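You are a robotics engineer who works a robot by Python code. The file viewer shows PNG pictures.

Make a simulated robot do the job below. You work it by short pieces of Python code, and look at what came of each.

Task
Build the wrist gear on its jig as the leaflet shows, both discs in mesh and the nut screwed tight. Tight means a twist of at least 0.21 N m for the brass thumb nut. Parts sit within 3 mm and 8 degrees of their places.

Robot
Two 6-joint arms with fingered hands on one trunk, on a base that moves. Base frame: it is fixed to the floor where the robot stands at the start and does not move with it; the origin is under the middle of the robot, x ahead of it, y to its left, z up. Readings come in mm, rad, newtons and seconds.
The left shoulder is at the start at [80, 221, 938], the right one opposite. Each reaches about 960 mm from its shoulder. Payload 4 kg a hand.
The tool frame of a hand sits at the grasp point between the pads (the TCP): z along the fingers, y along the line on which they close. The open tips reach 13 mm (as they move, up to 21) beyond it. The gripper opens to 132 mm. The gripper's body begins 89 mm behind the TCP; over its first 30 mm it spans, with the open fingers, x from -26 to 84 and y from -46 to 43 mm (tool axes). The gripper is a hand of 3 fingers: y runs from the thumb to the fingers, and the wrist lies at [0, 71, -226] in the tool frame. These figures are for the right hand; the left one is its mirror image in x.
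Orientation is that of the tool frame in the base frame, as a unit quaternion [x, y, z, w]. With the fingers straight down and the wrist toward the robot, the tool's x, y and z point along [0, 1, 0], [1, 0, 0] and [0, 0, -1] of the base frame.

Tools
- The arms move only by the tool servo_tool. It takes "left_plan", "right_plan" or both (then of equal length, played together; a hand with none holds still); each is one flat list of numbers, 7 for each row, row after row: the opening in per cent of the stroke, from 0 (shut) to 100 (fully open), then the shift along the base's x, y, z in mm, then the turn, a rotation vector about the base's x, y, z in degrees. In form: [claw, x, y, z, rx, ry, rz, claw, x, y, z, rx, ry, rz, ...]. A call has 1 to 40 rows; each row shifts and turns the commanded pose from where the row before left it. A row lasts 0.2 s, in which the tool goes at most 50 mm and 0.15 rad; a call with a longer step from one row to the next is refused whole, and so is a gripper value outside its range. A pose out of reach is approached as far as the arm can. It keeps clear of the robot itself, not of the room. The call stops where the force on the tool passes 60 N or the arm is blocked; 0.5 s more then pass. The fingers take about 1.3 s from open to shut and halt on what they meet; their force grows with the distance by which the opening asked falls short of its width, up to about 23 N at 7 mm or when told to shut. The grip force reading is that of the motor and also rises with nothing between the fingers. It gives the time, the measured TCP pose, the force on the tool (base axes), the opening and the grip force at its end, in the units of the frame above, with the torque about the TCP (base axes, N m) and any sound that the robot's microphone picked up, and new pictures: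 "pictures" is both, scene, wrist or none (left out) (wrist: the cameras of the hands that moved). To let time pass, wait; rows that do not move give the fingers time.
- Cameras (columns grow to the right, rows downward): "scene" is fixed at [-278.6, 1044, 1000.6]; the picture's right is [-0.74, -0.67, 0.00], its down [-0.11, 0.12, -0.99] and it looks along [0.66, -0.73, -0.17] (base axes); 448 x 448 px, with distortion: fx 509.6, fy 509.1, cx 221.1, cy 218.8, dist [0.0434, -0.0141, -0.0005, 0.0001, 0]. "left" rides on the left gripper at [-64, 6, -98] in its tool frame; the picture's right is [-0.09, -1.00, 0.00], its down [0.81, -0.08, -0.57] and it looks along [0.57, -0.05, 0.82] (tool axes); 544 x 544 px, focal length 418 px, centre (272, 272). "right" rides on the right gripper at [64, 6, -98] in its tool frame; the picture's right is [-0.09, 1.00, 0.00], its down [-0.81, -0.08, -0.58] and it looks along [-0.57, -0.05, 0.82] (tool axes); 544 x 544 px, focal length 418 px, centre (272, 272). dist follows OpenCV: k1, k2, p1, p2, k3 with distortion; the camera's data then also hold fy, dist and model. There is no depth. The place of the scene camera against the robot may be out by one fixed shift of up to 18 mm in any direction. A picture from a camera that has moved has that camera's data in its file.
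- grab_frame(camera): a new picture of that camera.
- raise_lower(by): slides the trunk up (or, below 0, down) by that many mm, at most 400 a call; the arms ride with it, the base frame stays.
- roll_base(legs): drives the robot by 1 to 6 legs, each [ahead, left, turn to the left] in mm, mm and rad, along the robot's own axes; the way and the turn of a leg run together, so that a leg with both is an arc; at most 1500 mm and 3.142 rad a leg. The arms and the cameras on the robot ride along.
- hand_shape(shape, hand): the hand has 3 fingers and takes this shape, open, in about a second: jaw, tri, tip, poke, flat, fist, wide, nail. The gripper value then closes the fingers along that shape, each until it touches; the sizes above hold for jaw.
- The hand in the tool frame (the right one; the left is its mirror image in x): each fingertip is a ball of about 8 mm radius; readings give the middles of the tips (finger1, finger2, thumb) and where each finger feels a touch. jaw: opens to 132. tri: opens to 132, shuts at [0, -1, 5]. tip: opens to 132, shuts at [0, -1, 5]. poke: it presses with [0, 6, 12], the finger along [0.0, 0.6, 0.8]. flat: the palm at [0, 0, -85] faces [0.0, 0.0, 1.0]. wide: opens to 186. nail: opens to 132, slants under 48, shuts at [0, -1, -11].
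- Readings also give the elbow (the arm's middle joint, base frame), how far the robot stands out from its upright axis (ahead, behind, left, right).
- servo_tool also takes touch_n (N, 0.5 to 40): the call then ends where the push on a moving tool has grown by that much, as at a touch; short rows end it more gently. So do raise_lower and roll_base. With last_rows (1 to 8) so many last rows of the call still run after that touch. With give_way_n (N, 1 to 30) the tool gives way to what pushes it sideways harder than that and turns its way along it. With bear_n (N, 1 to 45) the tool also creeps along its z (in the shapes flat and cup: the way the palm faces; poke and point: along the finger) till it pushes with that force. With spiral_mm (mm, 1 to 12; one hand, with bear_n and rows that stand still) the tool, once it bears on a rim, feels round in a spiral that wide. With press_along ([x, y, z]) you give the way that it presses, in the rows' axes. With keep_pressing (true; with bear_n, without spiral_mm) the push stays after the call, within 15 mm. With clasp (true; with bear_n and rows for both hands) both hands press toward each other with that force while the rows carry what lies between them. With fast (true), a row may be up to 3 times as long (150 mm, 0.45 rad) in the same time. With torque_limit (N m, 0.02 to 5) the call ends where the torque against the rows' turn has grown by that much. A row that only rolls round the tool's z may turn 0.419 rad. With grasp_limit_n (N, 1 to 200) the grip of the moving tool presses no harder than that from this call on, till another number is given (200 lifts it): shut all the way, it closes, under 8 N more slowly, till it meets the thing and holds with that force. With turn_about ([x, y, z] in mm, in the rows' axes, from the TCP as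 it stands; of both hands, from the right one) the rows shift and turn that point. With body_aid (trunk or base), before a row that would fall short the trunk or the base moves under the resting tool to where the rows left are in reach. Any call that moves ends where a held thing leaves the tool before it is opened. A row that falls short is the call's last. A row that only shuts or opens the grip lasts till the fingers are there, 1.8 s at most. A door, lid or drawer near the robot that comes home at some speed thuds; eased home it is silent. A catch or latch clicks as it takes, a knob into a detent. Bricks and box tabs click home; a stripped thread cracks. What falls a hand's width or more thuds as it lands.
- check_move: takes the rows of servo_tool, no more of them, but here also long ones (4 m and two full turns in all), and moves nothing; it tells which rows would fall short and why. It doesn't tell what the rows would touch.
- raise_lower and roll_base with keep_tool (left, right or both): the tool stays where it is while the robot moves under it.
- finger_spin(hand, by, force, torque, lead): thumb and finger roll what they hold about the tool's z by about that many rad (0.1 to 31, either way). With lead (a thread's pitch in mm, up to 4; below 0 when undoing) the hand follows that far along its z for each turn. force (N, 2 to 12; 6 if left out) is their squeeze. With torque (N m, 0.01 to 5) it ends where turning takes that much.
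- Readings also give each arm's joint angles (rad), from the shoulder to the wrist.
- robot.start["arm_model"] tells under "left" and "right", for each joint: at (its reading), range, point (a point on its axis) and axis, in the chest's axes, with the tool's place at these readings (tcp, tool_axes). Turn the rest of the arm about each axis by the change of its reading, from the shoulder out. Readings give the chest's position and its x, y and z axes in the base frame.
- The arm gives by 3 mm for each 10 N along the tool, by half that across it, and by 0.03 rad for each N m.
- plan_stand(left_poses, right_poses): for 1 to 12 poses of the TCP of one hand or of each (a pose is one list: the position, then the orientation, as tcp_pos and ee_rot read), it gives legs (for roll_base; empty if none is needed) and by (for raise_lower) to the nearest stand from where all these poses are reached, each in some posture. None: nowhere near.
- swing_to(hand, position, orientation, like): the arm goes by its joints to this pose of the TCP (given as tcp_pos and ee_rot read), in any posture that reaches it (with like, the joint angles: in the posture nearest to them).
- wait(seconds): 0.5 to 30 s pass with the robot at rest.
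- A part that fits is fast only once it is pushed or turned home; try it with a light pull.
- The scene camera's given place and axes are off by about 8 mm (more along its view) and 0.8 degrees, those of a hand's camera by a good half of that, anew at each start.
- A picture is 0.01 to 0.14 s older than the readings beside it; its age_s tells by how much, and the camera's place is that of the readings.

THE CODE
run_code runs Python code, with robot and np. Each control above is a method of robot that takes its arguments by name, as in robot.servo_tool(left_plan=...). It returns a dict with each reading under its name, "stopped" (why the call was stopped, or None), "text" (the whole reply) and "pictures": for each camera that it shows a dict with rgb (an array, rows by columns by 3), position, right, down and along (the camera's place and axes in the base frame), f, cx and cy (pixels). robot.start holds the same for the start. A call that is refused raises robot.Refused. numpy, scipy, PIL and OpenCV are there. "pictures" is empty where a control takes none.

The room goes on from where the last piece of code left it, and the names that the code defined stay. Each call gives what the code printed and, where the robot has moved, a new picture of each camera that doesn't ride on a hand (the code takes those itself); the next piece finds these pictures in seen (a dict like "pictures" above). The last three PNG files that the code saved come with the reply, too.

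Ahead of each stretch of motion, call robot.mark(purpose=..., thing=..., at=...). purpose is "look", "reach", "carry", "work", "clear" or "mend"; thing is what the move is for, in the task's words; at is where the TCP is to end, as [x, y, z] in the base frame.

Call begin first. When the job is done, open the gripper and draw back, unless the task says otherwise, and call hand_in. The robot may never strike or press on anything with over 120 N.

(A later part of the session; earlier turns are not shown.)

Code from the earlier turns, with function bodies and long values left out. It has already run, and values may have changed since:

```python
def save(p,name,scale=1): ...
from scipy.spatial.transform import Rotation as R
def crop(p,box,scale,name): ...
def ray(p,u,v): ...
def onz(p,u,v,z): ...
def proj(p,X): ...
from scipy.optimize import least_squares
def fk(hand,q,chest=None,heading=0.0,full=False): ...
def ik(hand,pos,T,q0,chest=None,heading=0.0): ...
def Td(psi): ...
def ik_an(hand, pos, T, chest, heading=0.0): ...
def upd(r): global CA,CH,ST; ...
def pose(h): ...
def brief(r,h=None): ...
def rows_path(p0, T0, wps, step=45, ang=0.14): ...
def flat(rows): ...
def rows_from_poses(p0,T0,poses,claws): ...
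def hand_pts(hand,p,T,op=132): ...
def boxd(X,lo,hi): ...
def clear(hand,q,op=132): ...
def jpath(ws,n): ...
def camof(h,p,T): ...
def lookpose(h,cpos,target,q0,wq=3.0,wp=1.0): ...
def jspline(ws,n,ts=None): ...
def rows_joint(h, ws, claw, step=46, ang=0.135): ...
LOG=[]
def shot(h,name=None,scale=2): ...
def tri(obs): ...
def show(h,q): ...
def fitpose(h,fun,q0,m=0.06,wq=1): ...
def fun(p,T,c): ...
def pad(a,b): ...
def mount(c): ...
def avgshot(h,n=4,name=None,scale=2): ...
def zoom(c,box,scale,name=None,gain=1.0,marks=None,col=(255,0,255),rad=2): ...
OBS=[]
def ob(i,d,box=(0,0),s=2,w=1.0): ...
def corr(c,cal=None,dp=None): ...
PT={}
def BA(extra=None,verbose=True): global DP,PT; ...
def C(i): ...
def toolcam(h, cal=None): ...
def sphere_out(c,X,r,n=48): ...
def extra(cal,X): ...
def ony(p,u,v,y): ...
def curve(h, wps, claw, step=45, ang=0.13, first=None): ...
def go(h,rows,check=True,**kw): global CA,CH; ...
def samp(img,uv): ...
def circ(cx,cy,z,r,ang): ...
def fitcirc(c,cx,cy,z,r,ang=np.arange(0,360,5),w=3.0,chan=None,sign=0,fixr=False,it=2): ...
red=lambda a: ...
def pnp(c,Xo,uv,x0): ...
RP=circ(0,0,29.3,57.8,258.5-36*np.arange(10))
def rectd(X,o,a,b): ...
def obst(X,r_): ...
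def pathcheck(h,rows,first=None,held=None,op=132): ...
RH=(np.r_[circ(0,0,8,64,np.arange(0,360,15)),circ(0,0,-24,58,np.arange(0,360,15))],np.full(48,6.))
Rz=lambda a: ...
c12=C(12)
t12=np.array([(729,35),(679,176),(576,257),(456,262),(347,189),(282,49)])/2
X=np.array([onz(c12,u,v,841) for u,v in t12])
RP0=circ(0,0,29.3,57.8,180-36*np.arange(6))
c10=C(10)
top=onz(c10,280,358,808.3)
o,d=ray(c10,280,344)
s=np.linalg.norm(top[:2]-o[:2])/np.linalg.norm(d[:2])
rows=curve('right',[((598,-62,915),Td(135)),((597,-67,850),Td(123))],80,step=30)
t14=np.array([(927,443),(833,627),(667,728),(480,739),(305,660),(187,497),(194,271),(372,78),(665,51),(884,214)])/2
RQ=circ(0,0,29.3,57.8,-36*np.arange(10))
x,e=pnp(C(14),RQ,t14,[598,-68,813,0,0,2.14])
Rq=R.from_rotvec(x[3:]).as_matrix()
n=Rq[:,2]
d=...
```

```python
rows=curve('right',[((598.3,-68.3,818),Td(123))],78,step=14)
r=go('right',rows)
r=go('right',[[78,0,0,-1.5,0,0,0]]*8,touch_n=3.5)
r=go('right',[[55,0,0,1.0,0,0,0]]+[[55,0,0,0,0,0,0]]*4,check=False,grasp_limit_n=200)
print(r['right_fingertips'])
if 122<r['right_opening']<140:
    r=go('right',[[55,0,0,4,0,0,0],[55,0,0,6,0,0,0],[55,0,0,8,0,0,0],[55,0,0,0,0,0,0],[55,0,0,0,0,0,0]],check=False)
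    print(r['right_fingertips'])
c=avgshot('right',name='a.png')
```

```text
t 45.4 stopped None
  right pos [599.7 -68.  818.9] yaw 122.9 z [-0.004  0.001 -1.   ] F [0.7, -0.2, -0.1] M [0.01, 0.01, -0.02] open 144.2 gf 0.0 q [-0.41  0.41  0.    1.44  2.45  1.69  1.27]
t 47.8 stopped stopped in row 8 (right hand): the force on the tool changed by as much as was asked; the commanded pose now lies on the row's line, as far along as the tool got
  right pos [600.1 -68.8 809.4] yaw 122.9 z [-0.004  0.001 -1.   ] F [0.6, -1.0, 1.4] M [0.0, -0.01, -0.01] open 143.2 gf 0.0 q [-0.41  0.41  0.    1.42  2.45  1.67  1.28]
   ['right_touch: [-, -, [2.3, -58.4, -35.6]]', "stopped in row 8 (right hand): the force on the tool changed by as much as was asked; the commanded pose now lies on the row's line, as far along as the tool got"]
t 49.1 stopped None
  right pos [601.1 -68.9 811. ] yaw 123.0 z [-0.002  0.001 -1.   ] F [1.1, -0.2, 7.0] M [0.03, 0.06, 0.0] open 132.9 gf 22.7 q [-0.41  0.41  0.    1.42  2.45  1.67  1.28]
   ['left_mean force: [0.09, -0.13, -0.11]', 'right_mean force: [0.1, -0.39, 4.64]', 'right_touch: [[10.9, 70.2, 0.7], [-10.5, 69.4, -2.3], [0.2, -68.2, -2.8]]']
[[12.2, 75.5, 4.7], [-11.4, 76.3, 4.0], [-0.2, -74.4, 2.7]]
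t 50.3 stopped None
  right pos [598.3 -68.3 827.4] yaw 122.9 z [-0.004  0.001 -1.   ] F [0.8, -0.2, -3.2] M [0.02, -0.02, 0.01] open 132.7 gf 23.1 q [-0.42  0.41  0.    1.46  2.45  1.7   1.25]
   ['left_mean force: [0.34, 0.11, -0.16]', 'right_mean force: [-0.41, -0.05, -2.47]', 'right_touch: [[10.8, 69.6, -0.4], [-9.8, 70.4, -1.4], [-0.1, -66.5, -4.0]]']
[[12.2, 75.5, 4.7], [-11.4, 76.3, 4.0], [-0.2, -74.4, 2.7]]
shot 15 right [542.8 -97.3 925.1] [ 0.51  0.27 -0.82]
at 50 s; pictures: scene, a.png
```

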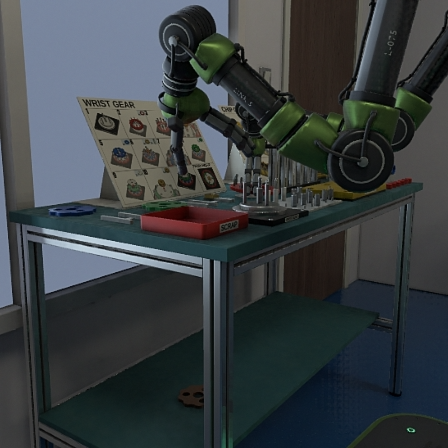

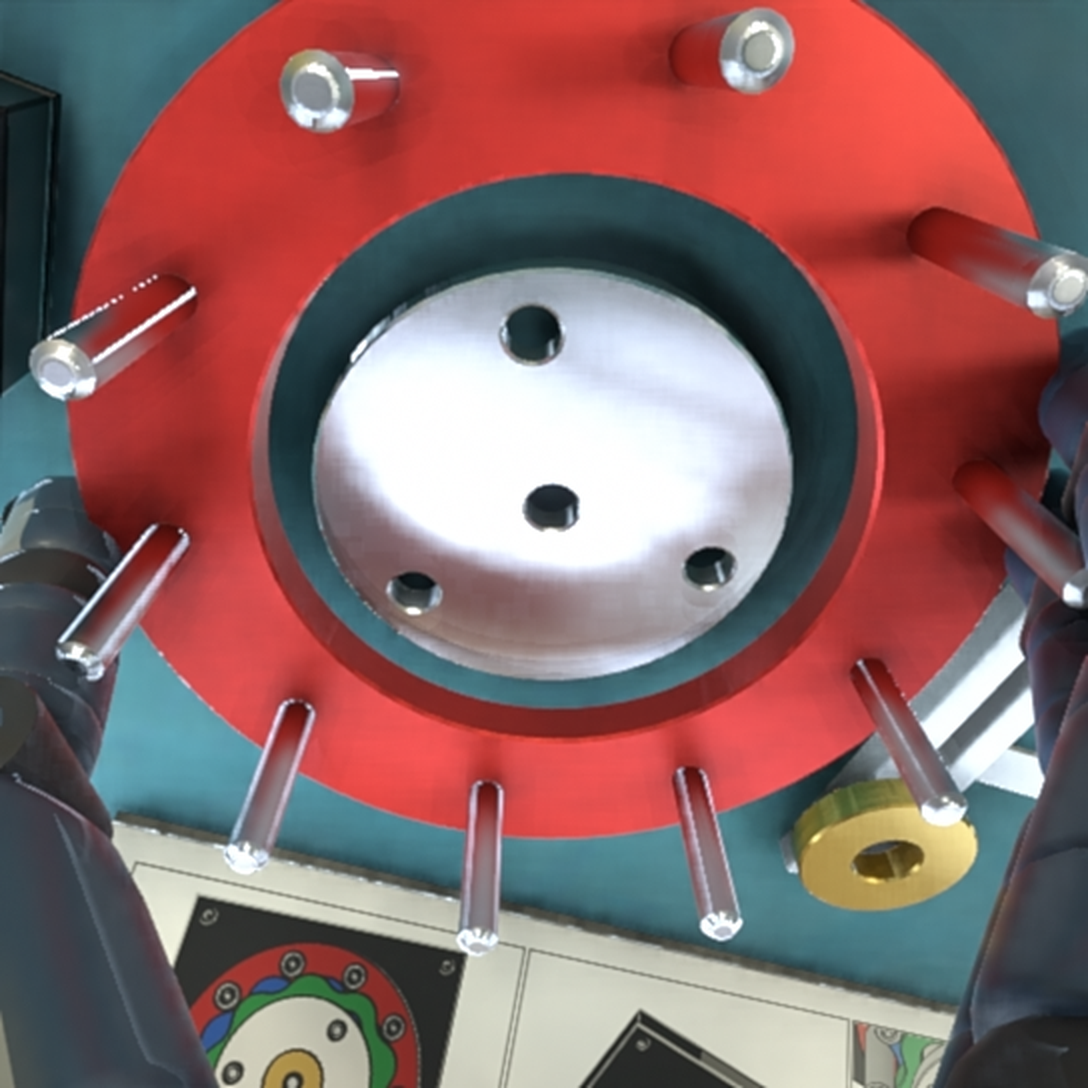

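```python
t15=np.array([(944,808),(721,929),(478,941),(244,857),(77,660),(56,372),(312,91),(762,50),(1066,286)])/2
tc=toolcam('right');xt,e=pnp(tc,RQ[1:],t15,np.r_[0,0,0,R.from_matrix(LOG[15]['T'].T@Rq).as_rotvec()]);Rrt=R.from_rotvec(xt[3:]).as_matrix();prt=xt[:3].copy()
print('tool',prt.round(2),Rrt[:,2].round(3),e)
Tj=Rz(168.6)@Rrt.T;pj=np.array([405.9,160.2,915])-Tj@prt
print(np.degrees(np.arctan2(Tj[1,1],Tj[0,1])),Tj[:,2],pj)
rows=curve('right',[((585,-45,880),Td(128)),((510,55,922),Td(148)),(pj,Tj)],55,step=24)
pathcheck('right',rows,None,RH,137)
robot.mark(purpose='carry',thing='red ring',at=[406,160,826])
r=go('right',rows)
c=avgshot('right',name='a.png');c=avgshot('left',name='b.png')
```

```text
tool [ 1.94  2.6  -2.32] [ 0.083  0.025 -0.996] 1.9628724453230575
169.24262937467262 [-0.03986149 -0.07695005 -0.9962378 ] [408.71407511 161.43947268 912.46654475]
[595. -62. 849.] {'leaf': 77, 'chip': 196, 'rack': 9}
[590. -53. 869.] {'leaf': 91, 'chip': 211, 'rack': 18}
[581. -39. 885.] {'leaf': 105, 'chip': 231, 'rack': 34}
[570. -23. 897.] {'leaf': 118, 'chip': 253, 'rack': 53}
[558.  -6. 906.] {'leaf': 132, 'chip': 276, 'rack': 74}
[545.  11. 913.] {'leaf': 144, 'chip': 299, 'rack': 95}
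[532.  28. 918.] {'leaf': 157, 'chip': 324, 'rack': 118}
[518.  46. 922.] {'leaf': 169, 'chip': 348, 'rack': 140}
[503.  64. 922.] {'leaf': 180, 'chip': 372, 'rack': 162}
[488.  80. 922.] {'leaf': 189, 'chip': 396, 'rack': 183}
[473.  97. 921.] {'leaf': 198, 'chip': 419, 'rack': 204}
[457. 114. 920.] {'leaf': 208, 'chip': 443, 'rack': 226}
[441. 130. 919.] {'leaf': 217, 'chip': 467, 'rack': 248}
[425. 146. 916.] {'leaf': 227, 'chip': 490, 'rack': 269}
[409. 161. 912.] {'leaf': 237, 'chip': 511, 'rack': 291}
t 53.8 stopped None
  right pos [409.9 160.7 911.5] yaw 169.3 z [-0.045 -0.074 -0.996] F [0.1, 0.0, -3.0] M [0.01, 0.02, 0.03] open 132.4 gf 23.5 q [-0.99  0.4   0.    1.74  2.47  1.85  0.86]
   ['right_touch: [[10.8, 69.8, 1.4], [-10.9, 69.2, -0.9], [0.4, -67.7, -3.2]]']
shot 16 right [ 396.1  106.8 1015.2] [ 0.12  0.49 -0.86]
shot 17 left [371.4 424.2 991.3] [ 0.17 -0.89 -0.42]
at 54 s; pictures: scene, a.png, b.png
```

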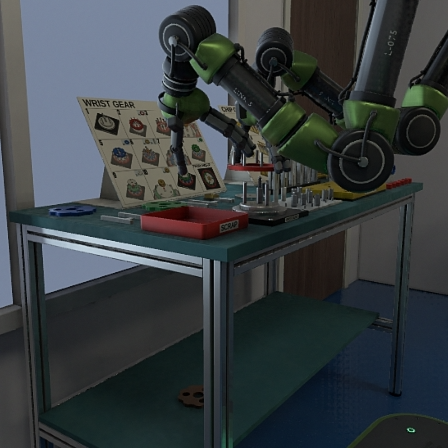

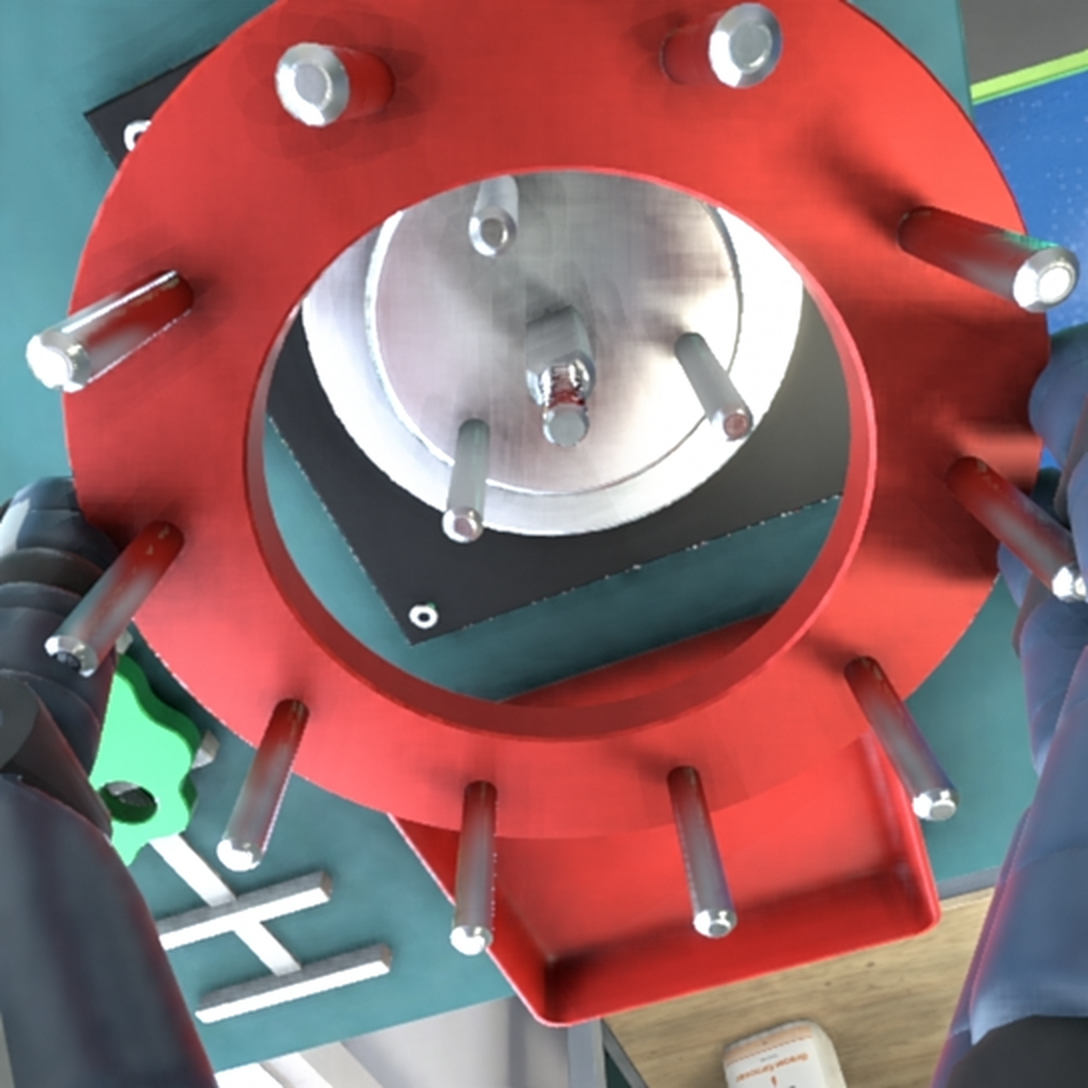

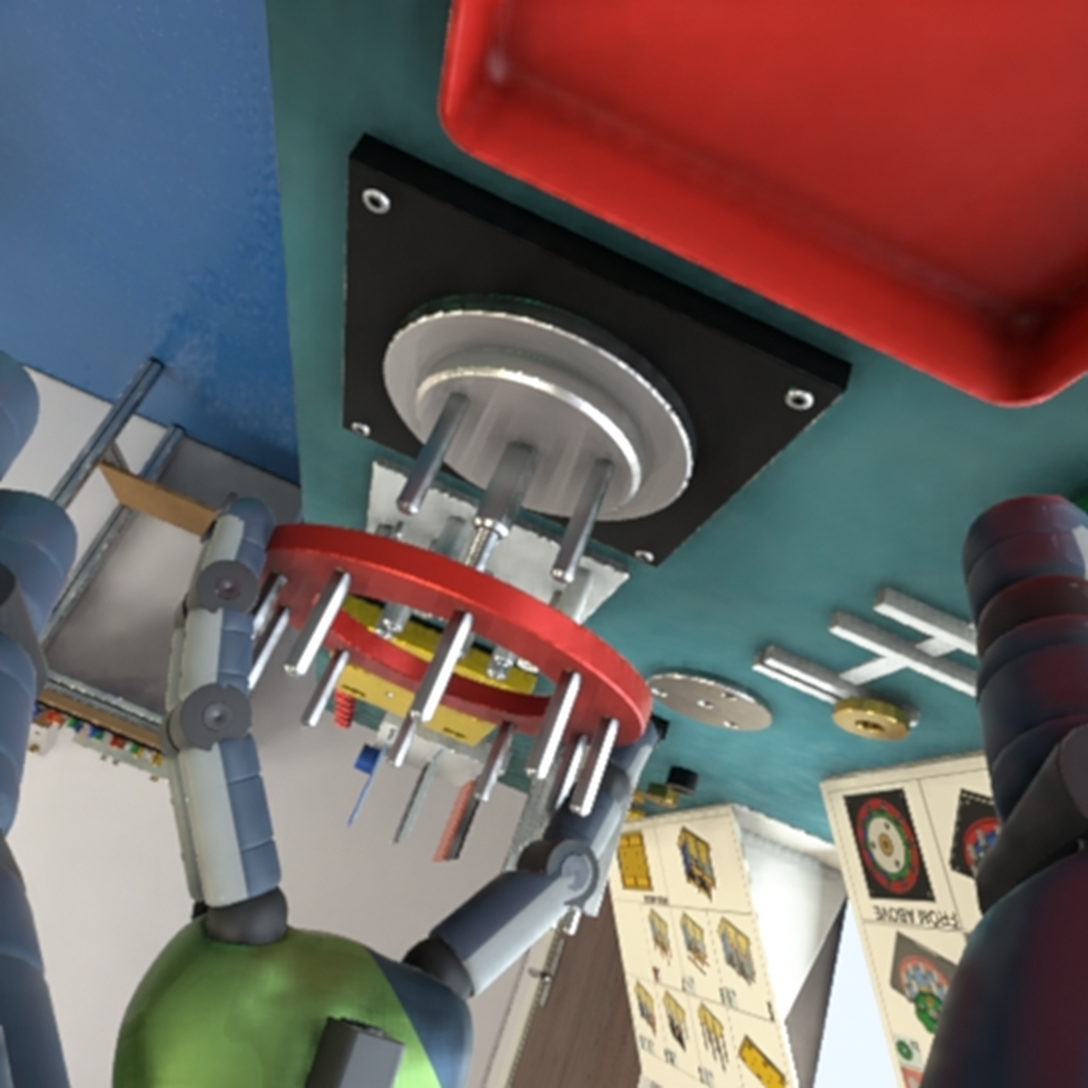

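```python
zoom(LOG[16],(210,80,390,290),6,'a.png');zoom(LOG[16],(250,140,315,235),12,'b.png')
ob(16,dict(P3=(491,230),P2=(735,424),P1=(462,525),sB=(423,615),jB=(411,644),SH=(566,426)))
ob(7,dict(SH=(392,990)),(120,140),8);ob(2,dict(SH=(293,972)),(160,50),4);ob(3,dict(P3=(818,803)),(360,250),6)
BA(extra,False)
for k in ('P1','P2','P3','SH','sA','sB','sC','sD'): print(k,PT[k].round(2))
JC=np.mean([PT[k] for k in('P1','P2','P3')],0);print(JC,[ (np.linalg.norm(PT[k]-JC).round(2),np.degrees(np.arctan2(*(PT[k]-JC)[1::-1])).round(2)) for k in('P1','P2','P3')])
t16=np.array([(935,804),(715,923),(470,939),(238,855),(66,655),(52,362),(309,85),(749,45),(1050,280)])/2
x,e=pnp(C(16),RQ[1:],t16,[406,160,915,0,0,2.94]);Rq=R.from_rotvec(x[3:]).as_matrix();print(x[:3].round(2),Rq[:,2].round(3),np.degrees(np.arctan2(Rq[1,0],Rq[0,0])),e)
```

```text
cal [ 3.72 -3.4   1.35 -0.32 -0.18  0.22] [-1.41  1.18 -5.71 -0.05  0.03 -0.19] 
sd [0.53 0.48 0.49 0.09 0.1  0.1  0.52 0.52 0.56 0.11 0.11 0.08] cost 76.25576236428688
big [(3, 'nut10', array([-1.5,  1. ])), (7, 'SH', array([-1.7, -3. ]))]
P1 [431.89 178.42 875.8 ]
P2 [376.55 172.3  875.97]
P3 [409.83 127.18 876.29]
SH [406.33 159.28 887.23]
sA [328.9  223.21 815.22]
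sB [467.71 236.55 813.22]
sC [483.23  97.42 813.23]
sD [343.86  84.87 815.13]
[406.08670968 159.30015673 876.01963252] [(np.float64(32.11), np.float64(36.54)), (np.float64(32.27), np.float64(156.24)), (np.float64(32.34), np.float64(-83.36))]
[408.53 159.78 913.77] [-0.005 -0.016  1.   ] 168.62593511955214 1.5774820293667062
at 54 s; pictures: a.png, b.png
```

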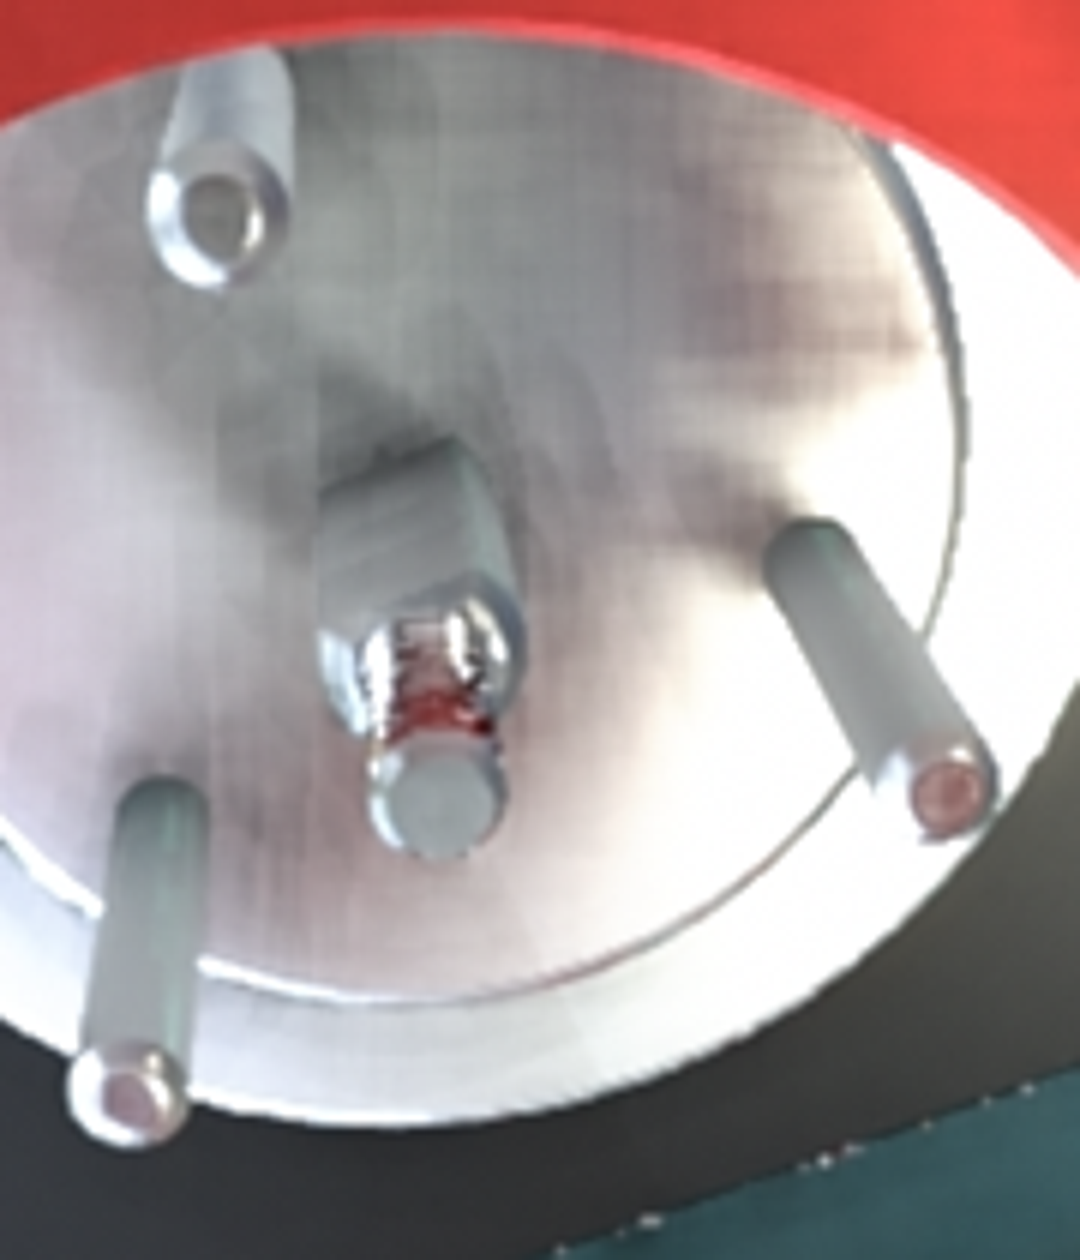

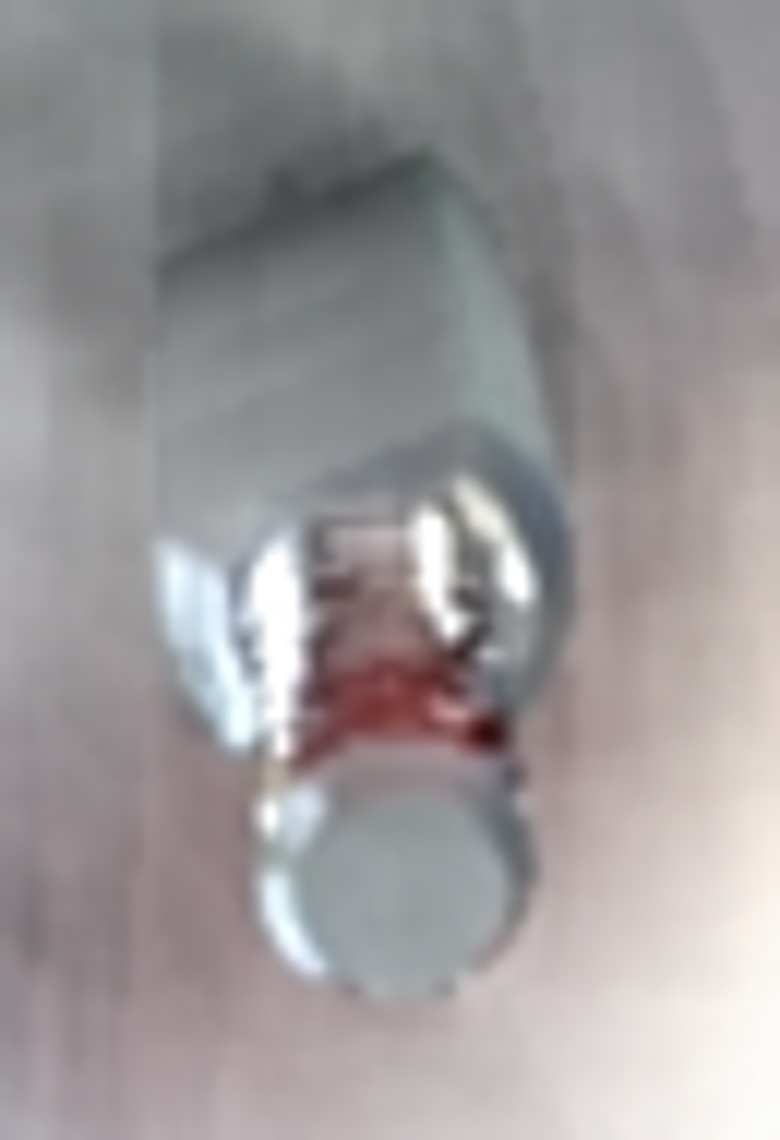

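```python
OBS=[o for o in OBS if not(o[0]==7 and o[1]=='SH')]
def zat(c,u,v,xy):
    o,d=ray(c,u,v);s=((np.array(xy[:2])-o[:2])@d[:2])/(d[:2]@d[:2]);return o+s*d
print('boss top',zat(C(16),210+163/6,80+812/6,PT['P1']).round(1),zat(C(16),210+810/6,80+555/6,PT['P2']).round(1))
for z in (819,820,821,822): print(z,fitcirc(C(16),406,159.3,z,60,ang=np.arange(10,150,4),w=3)[0].round(2),fitcirc(C(17),406,159.3,z,60,ang=np.arange(-30,210,4),w=3)[0].round(2))
def moverel(h,dp,dR=None,about=None,claw=None,step=20,n=None):
    p,T=pose(h);dR=np.eye(3) if dR is None else dR
    dp=np.array(dp,float)
    if about is not None: dp=dp+(about+dR@(p-about))-p
    rv=np.degrees(R.from_matrix(dR).as_rotvec())
    n=n or int(max(1,np.ceil(np.linalg.norm(dp)/step),np.ceil(np.linalg.norm(rv)/7)))
    return [[claw,*(dp/n),*(rv/n)]]*n
dR=Rz(168.6)@Rq.T
d=np.array([406.1,159.3,846])-x[:3]
rows=moverel('right',[d[0],d[1],-22],dR,x[:3],55,n=2)+moverel('right',[0,0,d[2]+22],claw=55,step=16)
r=go('right',rows)
c=avgshot('right',name='a.png');c=avgshot('left');zoom(c,(120,100,400,340),4,'b.png')
```

```text
boss top [431.9 178.4 828.3] [376.6 172.3 827.2]
819 [406.38 159.72  60.06] [405.18 154.18  61.36]
820 [406.34 159.42  59.8 ] [404.97 155.79  61.08]
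821 [406.3  159.21  59.43] [404.77 157.35  60.7 ]
822 [406.24 158.91  59.18] [404.52 159.07  60.31]
t 55.4 stopped None
  right pos [407.7 161.  844.4] yaw 169.4 z [-0.048 -0.086 -0.995] F [-0.5, -0.5, -2.4] M [0.01, 0.0, -0.02] open 131.1 gf 22.5 q [-1.    0.34  0.    1.63  2.49  1.72  0.97]
   ['right_touch: [[11.8, 68.9, 2.3], [-8.9, 69.2, -0.5], [-0.4, -67.8, -4.2]]']
shot 18 right [394.1 107.1 947.9] [ 0.12  0.48 -0.87]
shot 19 left [371.4 424.3 991.3] [ 0.17 -0.89 -0.42]
at 55 s; pictures: scene, a.png, b.png
```

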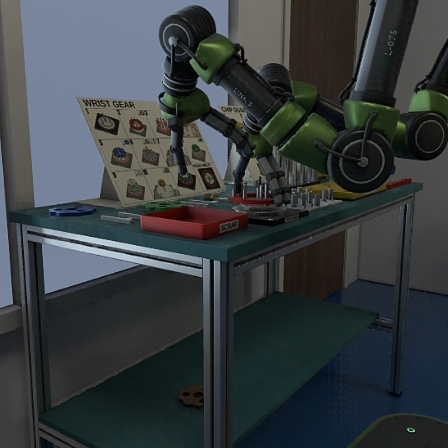

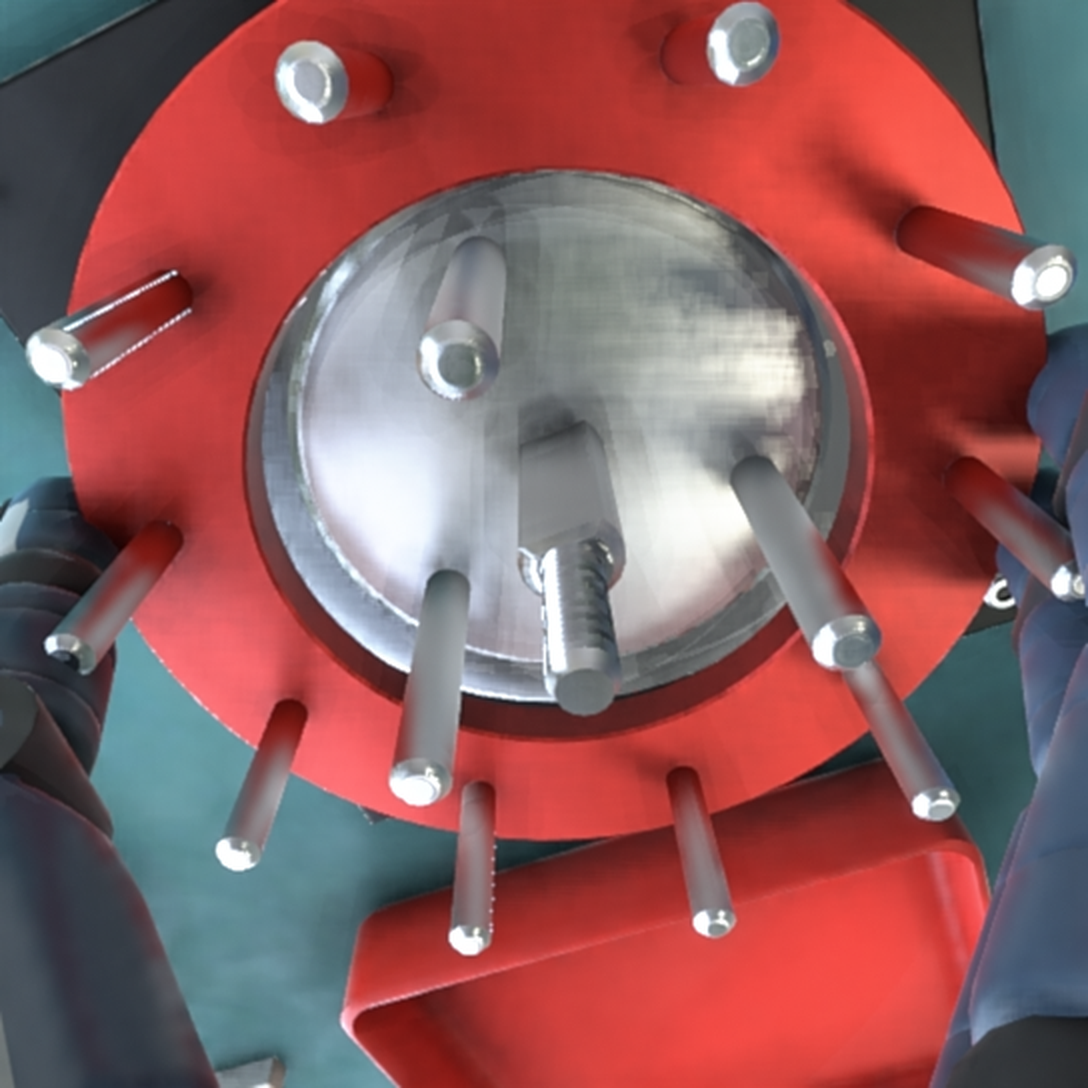

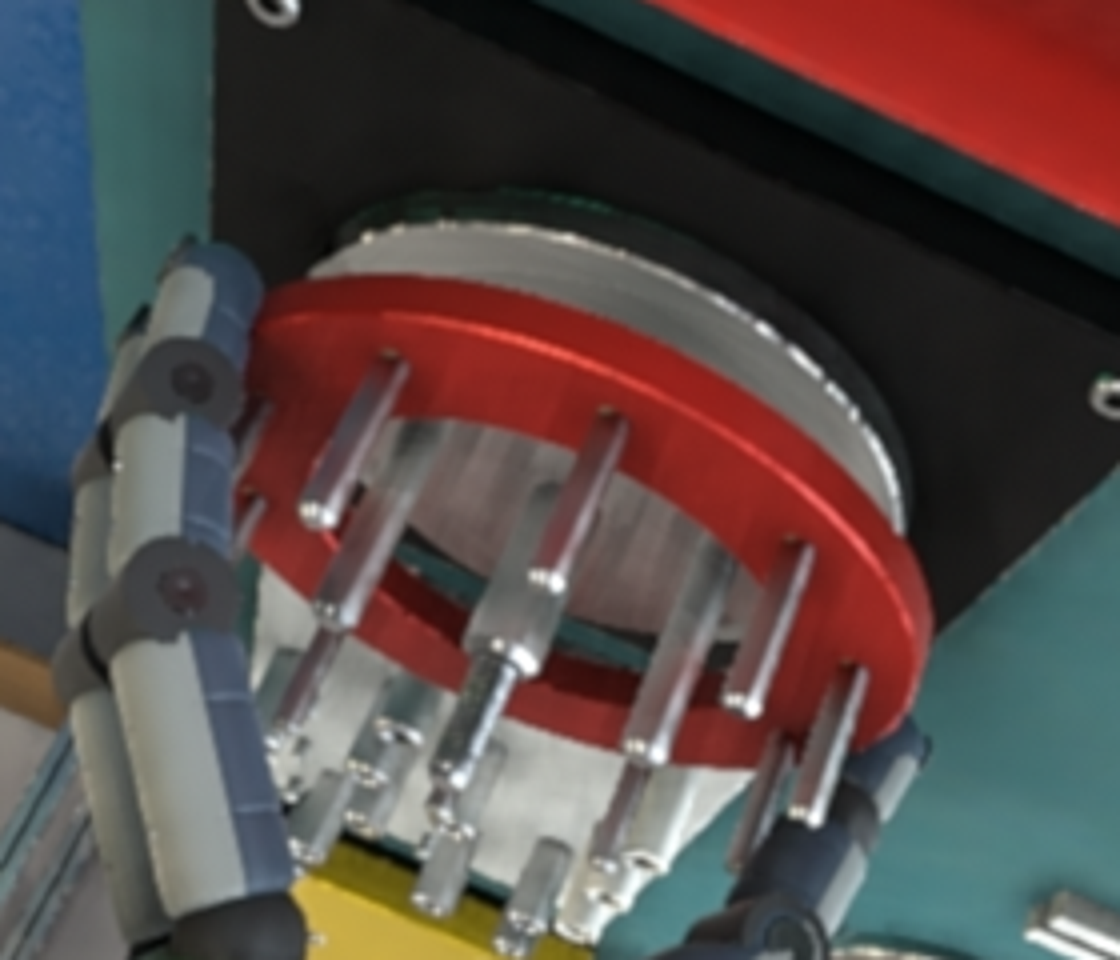

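```python
ob(18,dict(P3=(458,366),P2=(851,651),P1=(418,788),SH=(584,692)),w=0.7)
ob(19,dict(P2=(334,613),P1=(646,749)),(120,100),4);ob(19,dict(sA=(376,200),sB=(799,399)))
t18=np.array([(934,804),(714,924),(469,940),(237,855),(65,655),(51,361),(309,84),(748,44),(1049,279)])/2
t19=np.array([(318,516),(546,578),(742,703),(806,816)])/4+[120,100]
ob(18,{'w%d'%k:2*t18[k] for k in range(4)});ob(19,{'w%d'%k:2*t19[k] for k in range(4)})
BA(extra,False)
JC=np.mean([PT[k] for k in('P1','P2','P3')],0);print(JC,PT['SH'],[PT['w%d'%k].round(1) for k in range(4)])
def pnpm(obs,x0):
    f=lambda x:np.concatenate([(proj(c,R.from_rotvec(x[3:6]).apply(Xo*[x[6],x[6],1])+x[:3])-uv).ravel() for c,Xo,uv in obs]+[[(x[6]-1)*50]])
    s=least_squares(f,np.r_[x0,1]);return s.x,np.abs(s.fun).max()
x,e=pnpm([(C(18),RQ[1:],t18),(C(19),RQ[1:5],t19)],[406,160,845,0,0,2.94]);Rq=R.from_rotvec(x[3:6]).as_matrix();print(x[:3].round(2),Rq[:,2].round(3),np.degrees(np.arctan2(Rq[1,0],Rq[0,0])),x[6],e)
print('inner',fitcirc(C(18),406,159.3,x[2],44.3,ang=np.arange(0,360,5),w=2.5,chan=red))
```

```text
cal [ 3.75 -3.5   1.28 -0.31 -0.17  0.15] [-1.57  1.39 -6.11 -0.01  0.05 -0.22] 
sd [0.52 0.47 0.47 0.09 0.1  0.09 0.49 0.5  0.53 0.11 0.1  0.08] cost 72.69697326349575
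big [(3, 'nut10', array([-1.5,  1. ]))]
[405.64753637 159.14886973 876.21710689] [405.72029798 159.41984588 887.68032615] [array([367.7, 200.9, 876.1]), array([400. , 216.5, 876.2]), array([435.2, 209.5, 876.1]), array([459.5, 183.2, 875.8])]
[406.75 158.94 846.46] [-0.002 -0.006  1.   ] 168.57758958794747 1.0022771809615536 1.316650810960482
inner (array([406.82259557, 159.13631839,  44.38787847]), 0.1459505225822042)
at 55 s; pictures: none, as the robot has not moved
```

```python
rows=[[55,-1.1,0.3,-4,0,0,0],[55,0,0,-4,0,0,0]]+[[55,0,0,-2,0,0,0]]*7
r=go('right',rows,touch_n=6)
c=avgshot('right',name='a.png');c=avgshot('left');zoom(c,(120,100,400,340),4,'b.png')
```

```text
t 57.9 stopped stopped in row 9 (right hand): the force on the tool changed by as much as was asked; the commanded pose now lies on the row's line, as far along as the tool got
  right pos [408.1 162.2 826.5] yaw 169.4 z [-0.048 -0.086 -0.995] F [-0.2, -0.2, 1.0] M [-0.04, 0.03, 0.03] open 131.1 gf 22.8 q [-1.    0.33  0.    1.59  2.49  1.68  1.  ]
   ['right_touch: [[12.2, 68.7, 1.5], [-10.0, 69.8, -1.2], [-0.1, -68.4, -3.6]]', "stopped in row 9 (right hand): the force on the tool changed by as much as was asked; the commanded pose now lies on the row's line, as far along as the tool got"]
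shot 20 right [393.6 108.8 930.7] [ 0.12  0.48 -0.87]
shot 21 left [371.5 424.4 991.1] [ 0.17 -0.89 -0.42]
at 58 s; pictures: scene, a.png, b.png
```

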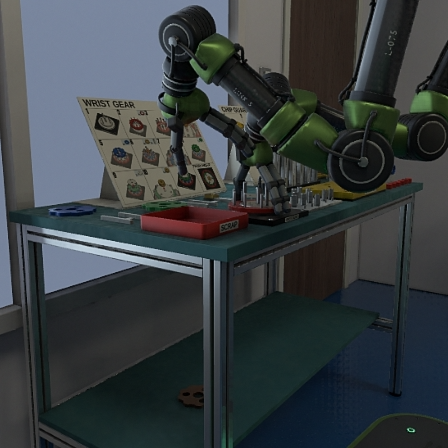

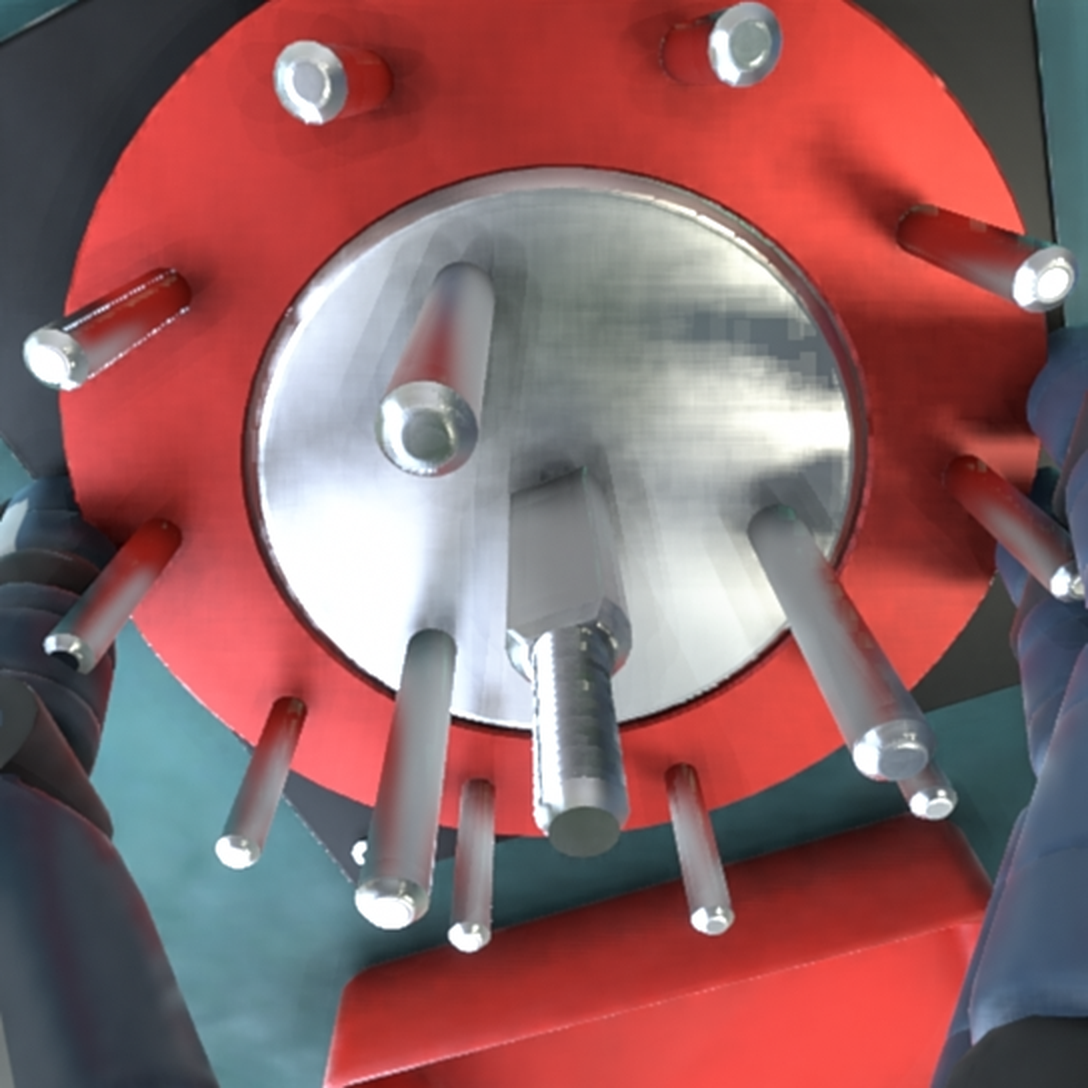

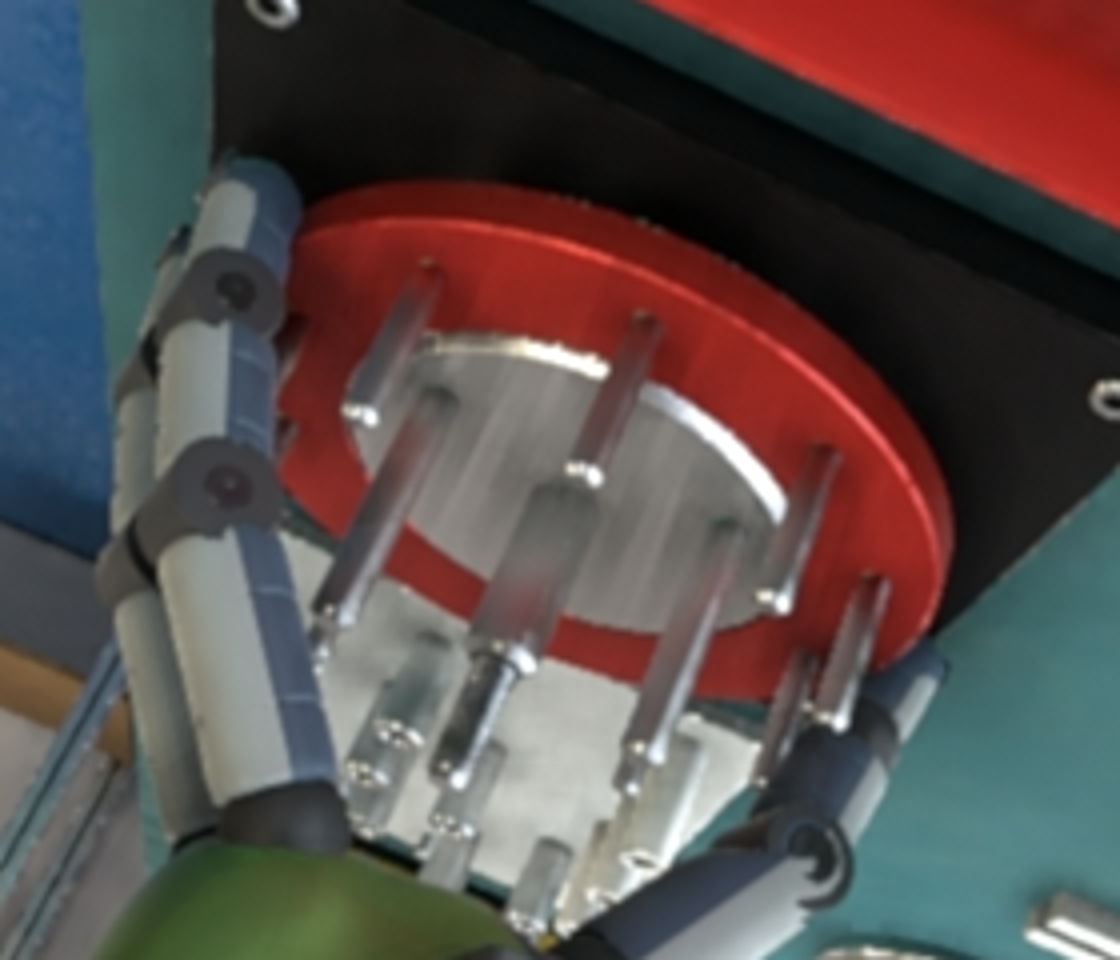

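```python
ob(20,dict(P3=(424,435),P2=(895,755),P1=(390,908),SH=(584,833)),w=0.6)
ob(21,dict(P2=(334,613),P1=(646,749)),(120,100),4);ob(21,dict(sA=(376,200),sB=(799,399)))
t20=np.array([(932,803),(712,921),(468,938),(236,853),(64,654),(49,359),(308,83),(750,44),(1049,279)])/2
t21=np.array([(361,411),(584,473),(774,600),(829,716)])/4+[120,100]
ob(20,{'v%d'%(k+1):2*t20[k] for k in range(4)});ob(21,{'v%d'%(k+1):2*t21[k] for k in range(4)})
BA(extra,False)
JC=np.mean([PT[k] for k in('P1','P2','P3')],0);print(JC,PT['SH'],[np.degrees(np.arctan2(*(PT[k]-JC)[1::-1])).round(2) for k in('P1','P2','P3')])
x,e=pnpm([(C(20),RQ[1:],t20),(C(21),RQ[1:5],t21)],[406,160,830,0,0,2.94]);Rq=R.from_rotvec(x[3:6]).as_matrix();print(x[:3].round(2),Rq[:,2].round(3),np.degrees(np.arctan2(Rq[1,0],Rq[0,0])),x[6],e)
rol3=[(584,224),(690,207),(643,318),(834,118),(810,8),(849,303),(995,340),(814,411),(904,406),(926,496)]
slv3=[(661,426),(710,508),(753,581)]
ROL=np.array([onz(C(3),u/2,v/2,833) for u,v in rol3]);SLV=np.array([onz(C(3),u/2,v/2,840) for u,v in slv3]);print(ROL.round(1),SLV.round(1))
zoom(LOG[7],(120,200,290,340),7,'a.png',marks=proj(C(7),np.r_[ROL,SLV]))
zoom(LOG[3],(230,0,544,310),3.5,'b.png')
```

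```text
cal [ 3.82 -3.53  1.19 -0.31 -0.15  0.15] [-1.66  1.37 -6.3  -0.03  0.09 -0.2 ] 
sd [0.52 0.46 0.47 0.08 0.1  0.09 0.46 0.5  0.51 0.11 0.1  0.08] cost 85.60022778245272
big [(3, 'nut10', array([-1.6,  1. ])), (12, 'lfR', array([ 0.1, -1.1])), (16, 'SH', array([0.2, 1.1])), (20, 'P2', array([1.1, 1.4])), (20, 'SH', array([-0.9, -1.9]))]
[405.56172602 159.30104951 876.40055252] [405.55135735 159.53786022 888.37434682] [np.float64(36.51), np.float64(156.51), np.float64(-83.61)]
[405.38 159.38 828.97] [-0.001  0.001  1.   ] 168.43158012891652 1.0034667449940202 1.3340208421847706
[[ 481.9 -116.   833. ]
 [ 450.1 -107.8  833. ]
 [ 476.2  -80.2  833. ]
 [ 405.4 -114.8  833. ]
 [ 404.7 -143.2  833. ]
 [ 414.1  -60.   833. ]
 [ 375.4  -30.5  833. ]
 [ 433.9  -26.   833. ]
 [ 405.8  -17.   833. ]
 [ 405.9   22.9  833. ]] [[483.6 -43.4 840. ]
 [479.1  -3.8 840. ]
 [474.7  35.8 840. ]]
at 58 s; pictures: a.png, b.png
```

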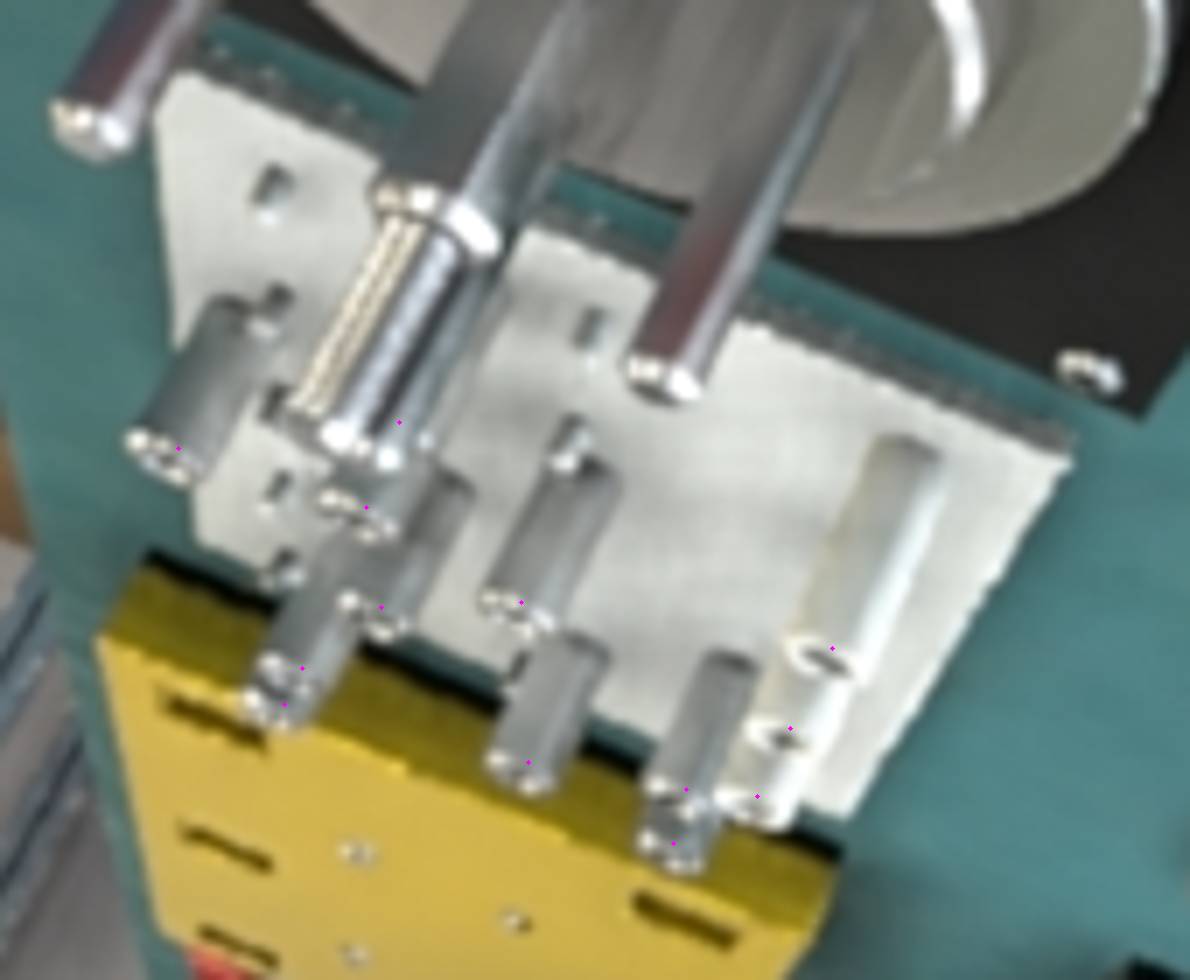

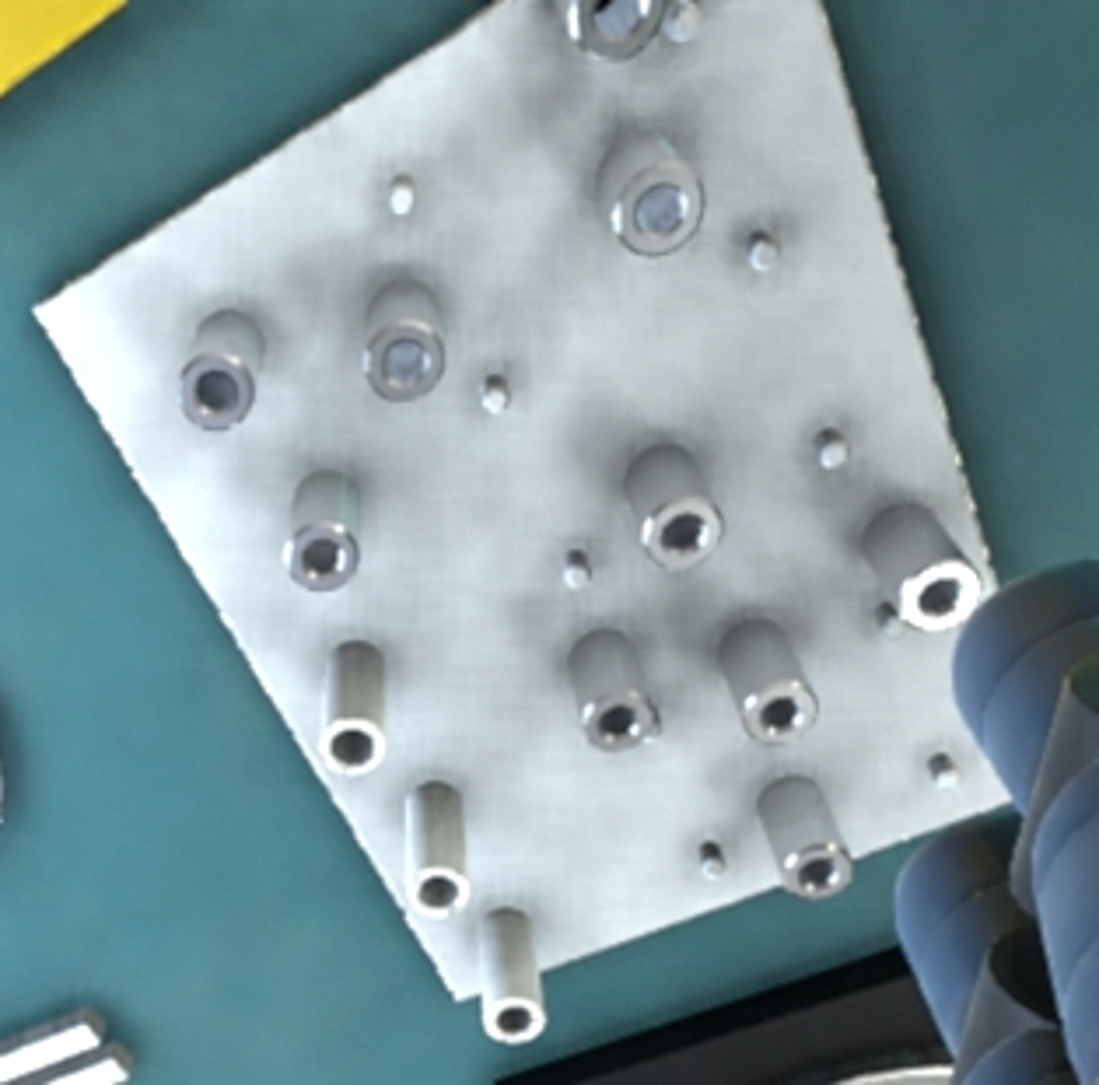

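```python
JC=np.array([405.5,159.35,828.6]);JY=-83.53
robot.mark(purpose='clear',thing='red ring',at=[408,160,900])
p,T=pose('right')
r=go('right',[[82,0,0,0,0,0,0]],check=False)
rows=curve('right',[(p+[0,0,30],T),((408,130,900),Td(169)),((406,22,895),Td(168))],82,step=35)
robot.mark(purpose='reach',thing='roller',at=[406,23,834])
r=go('right',rows)
r=upd(robot.hand_shape(shape='tri',hand='right'));print(r['right_opening'],r['right_fingertips'])
c=avgshot('right',name='a.png');c=avgshot('left',name='b.png')
```

```text
t 59.4 stopped None
  right pos [408.  162.1 826.5] yaw 169.4 z [-0.048 -0.086 -0.995] F [0.8, 0.2, -0.8] M [0.04, 0.0, -0.01] open 152.8 gf 0.1 q [-1.    0.33  0.    1.59  2.49  1.68  1.  ]
   ['left_mean force: [-0.17, 0.22, -0.13]', 'right_mean force: [0.07, 0.06, 0.05]']
t 61.3 stopped None
  right pos [403.1  21.2 895.7] yaw 168.1 z [ 0.  0. -1.] F [-0.1, 1.0, 0.2] M [-0.01, 0.02, 0.0] open 152.5 gf 0.0 q [-0.79  0.07  0.    2.15  2.56  1.76  0.75]
131.0 [[11.6, 74.4, 5.5], [-12.1, 74.8, 5.1], [-0.1, -74.8, 4.3]]
shot 22 right [382.9 -41.1 995. ] [ 0.17  0.55 -0.82]
shot 23 left [371.6 424.3 989.4] [ 0.17 -0.89 -0.43]
at 62 s; pictures: scene, a.png, b.png
```

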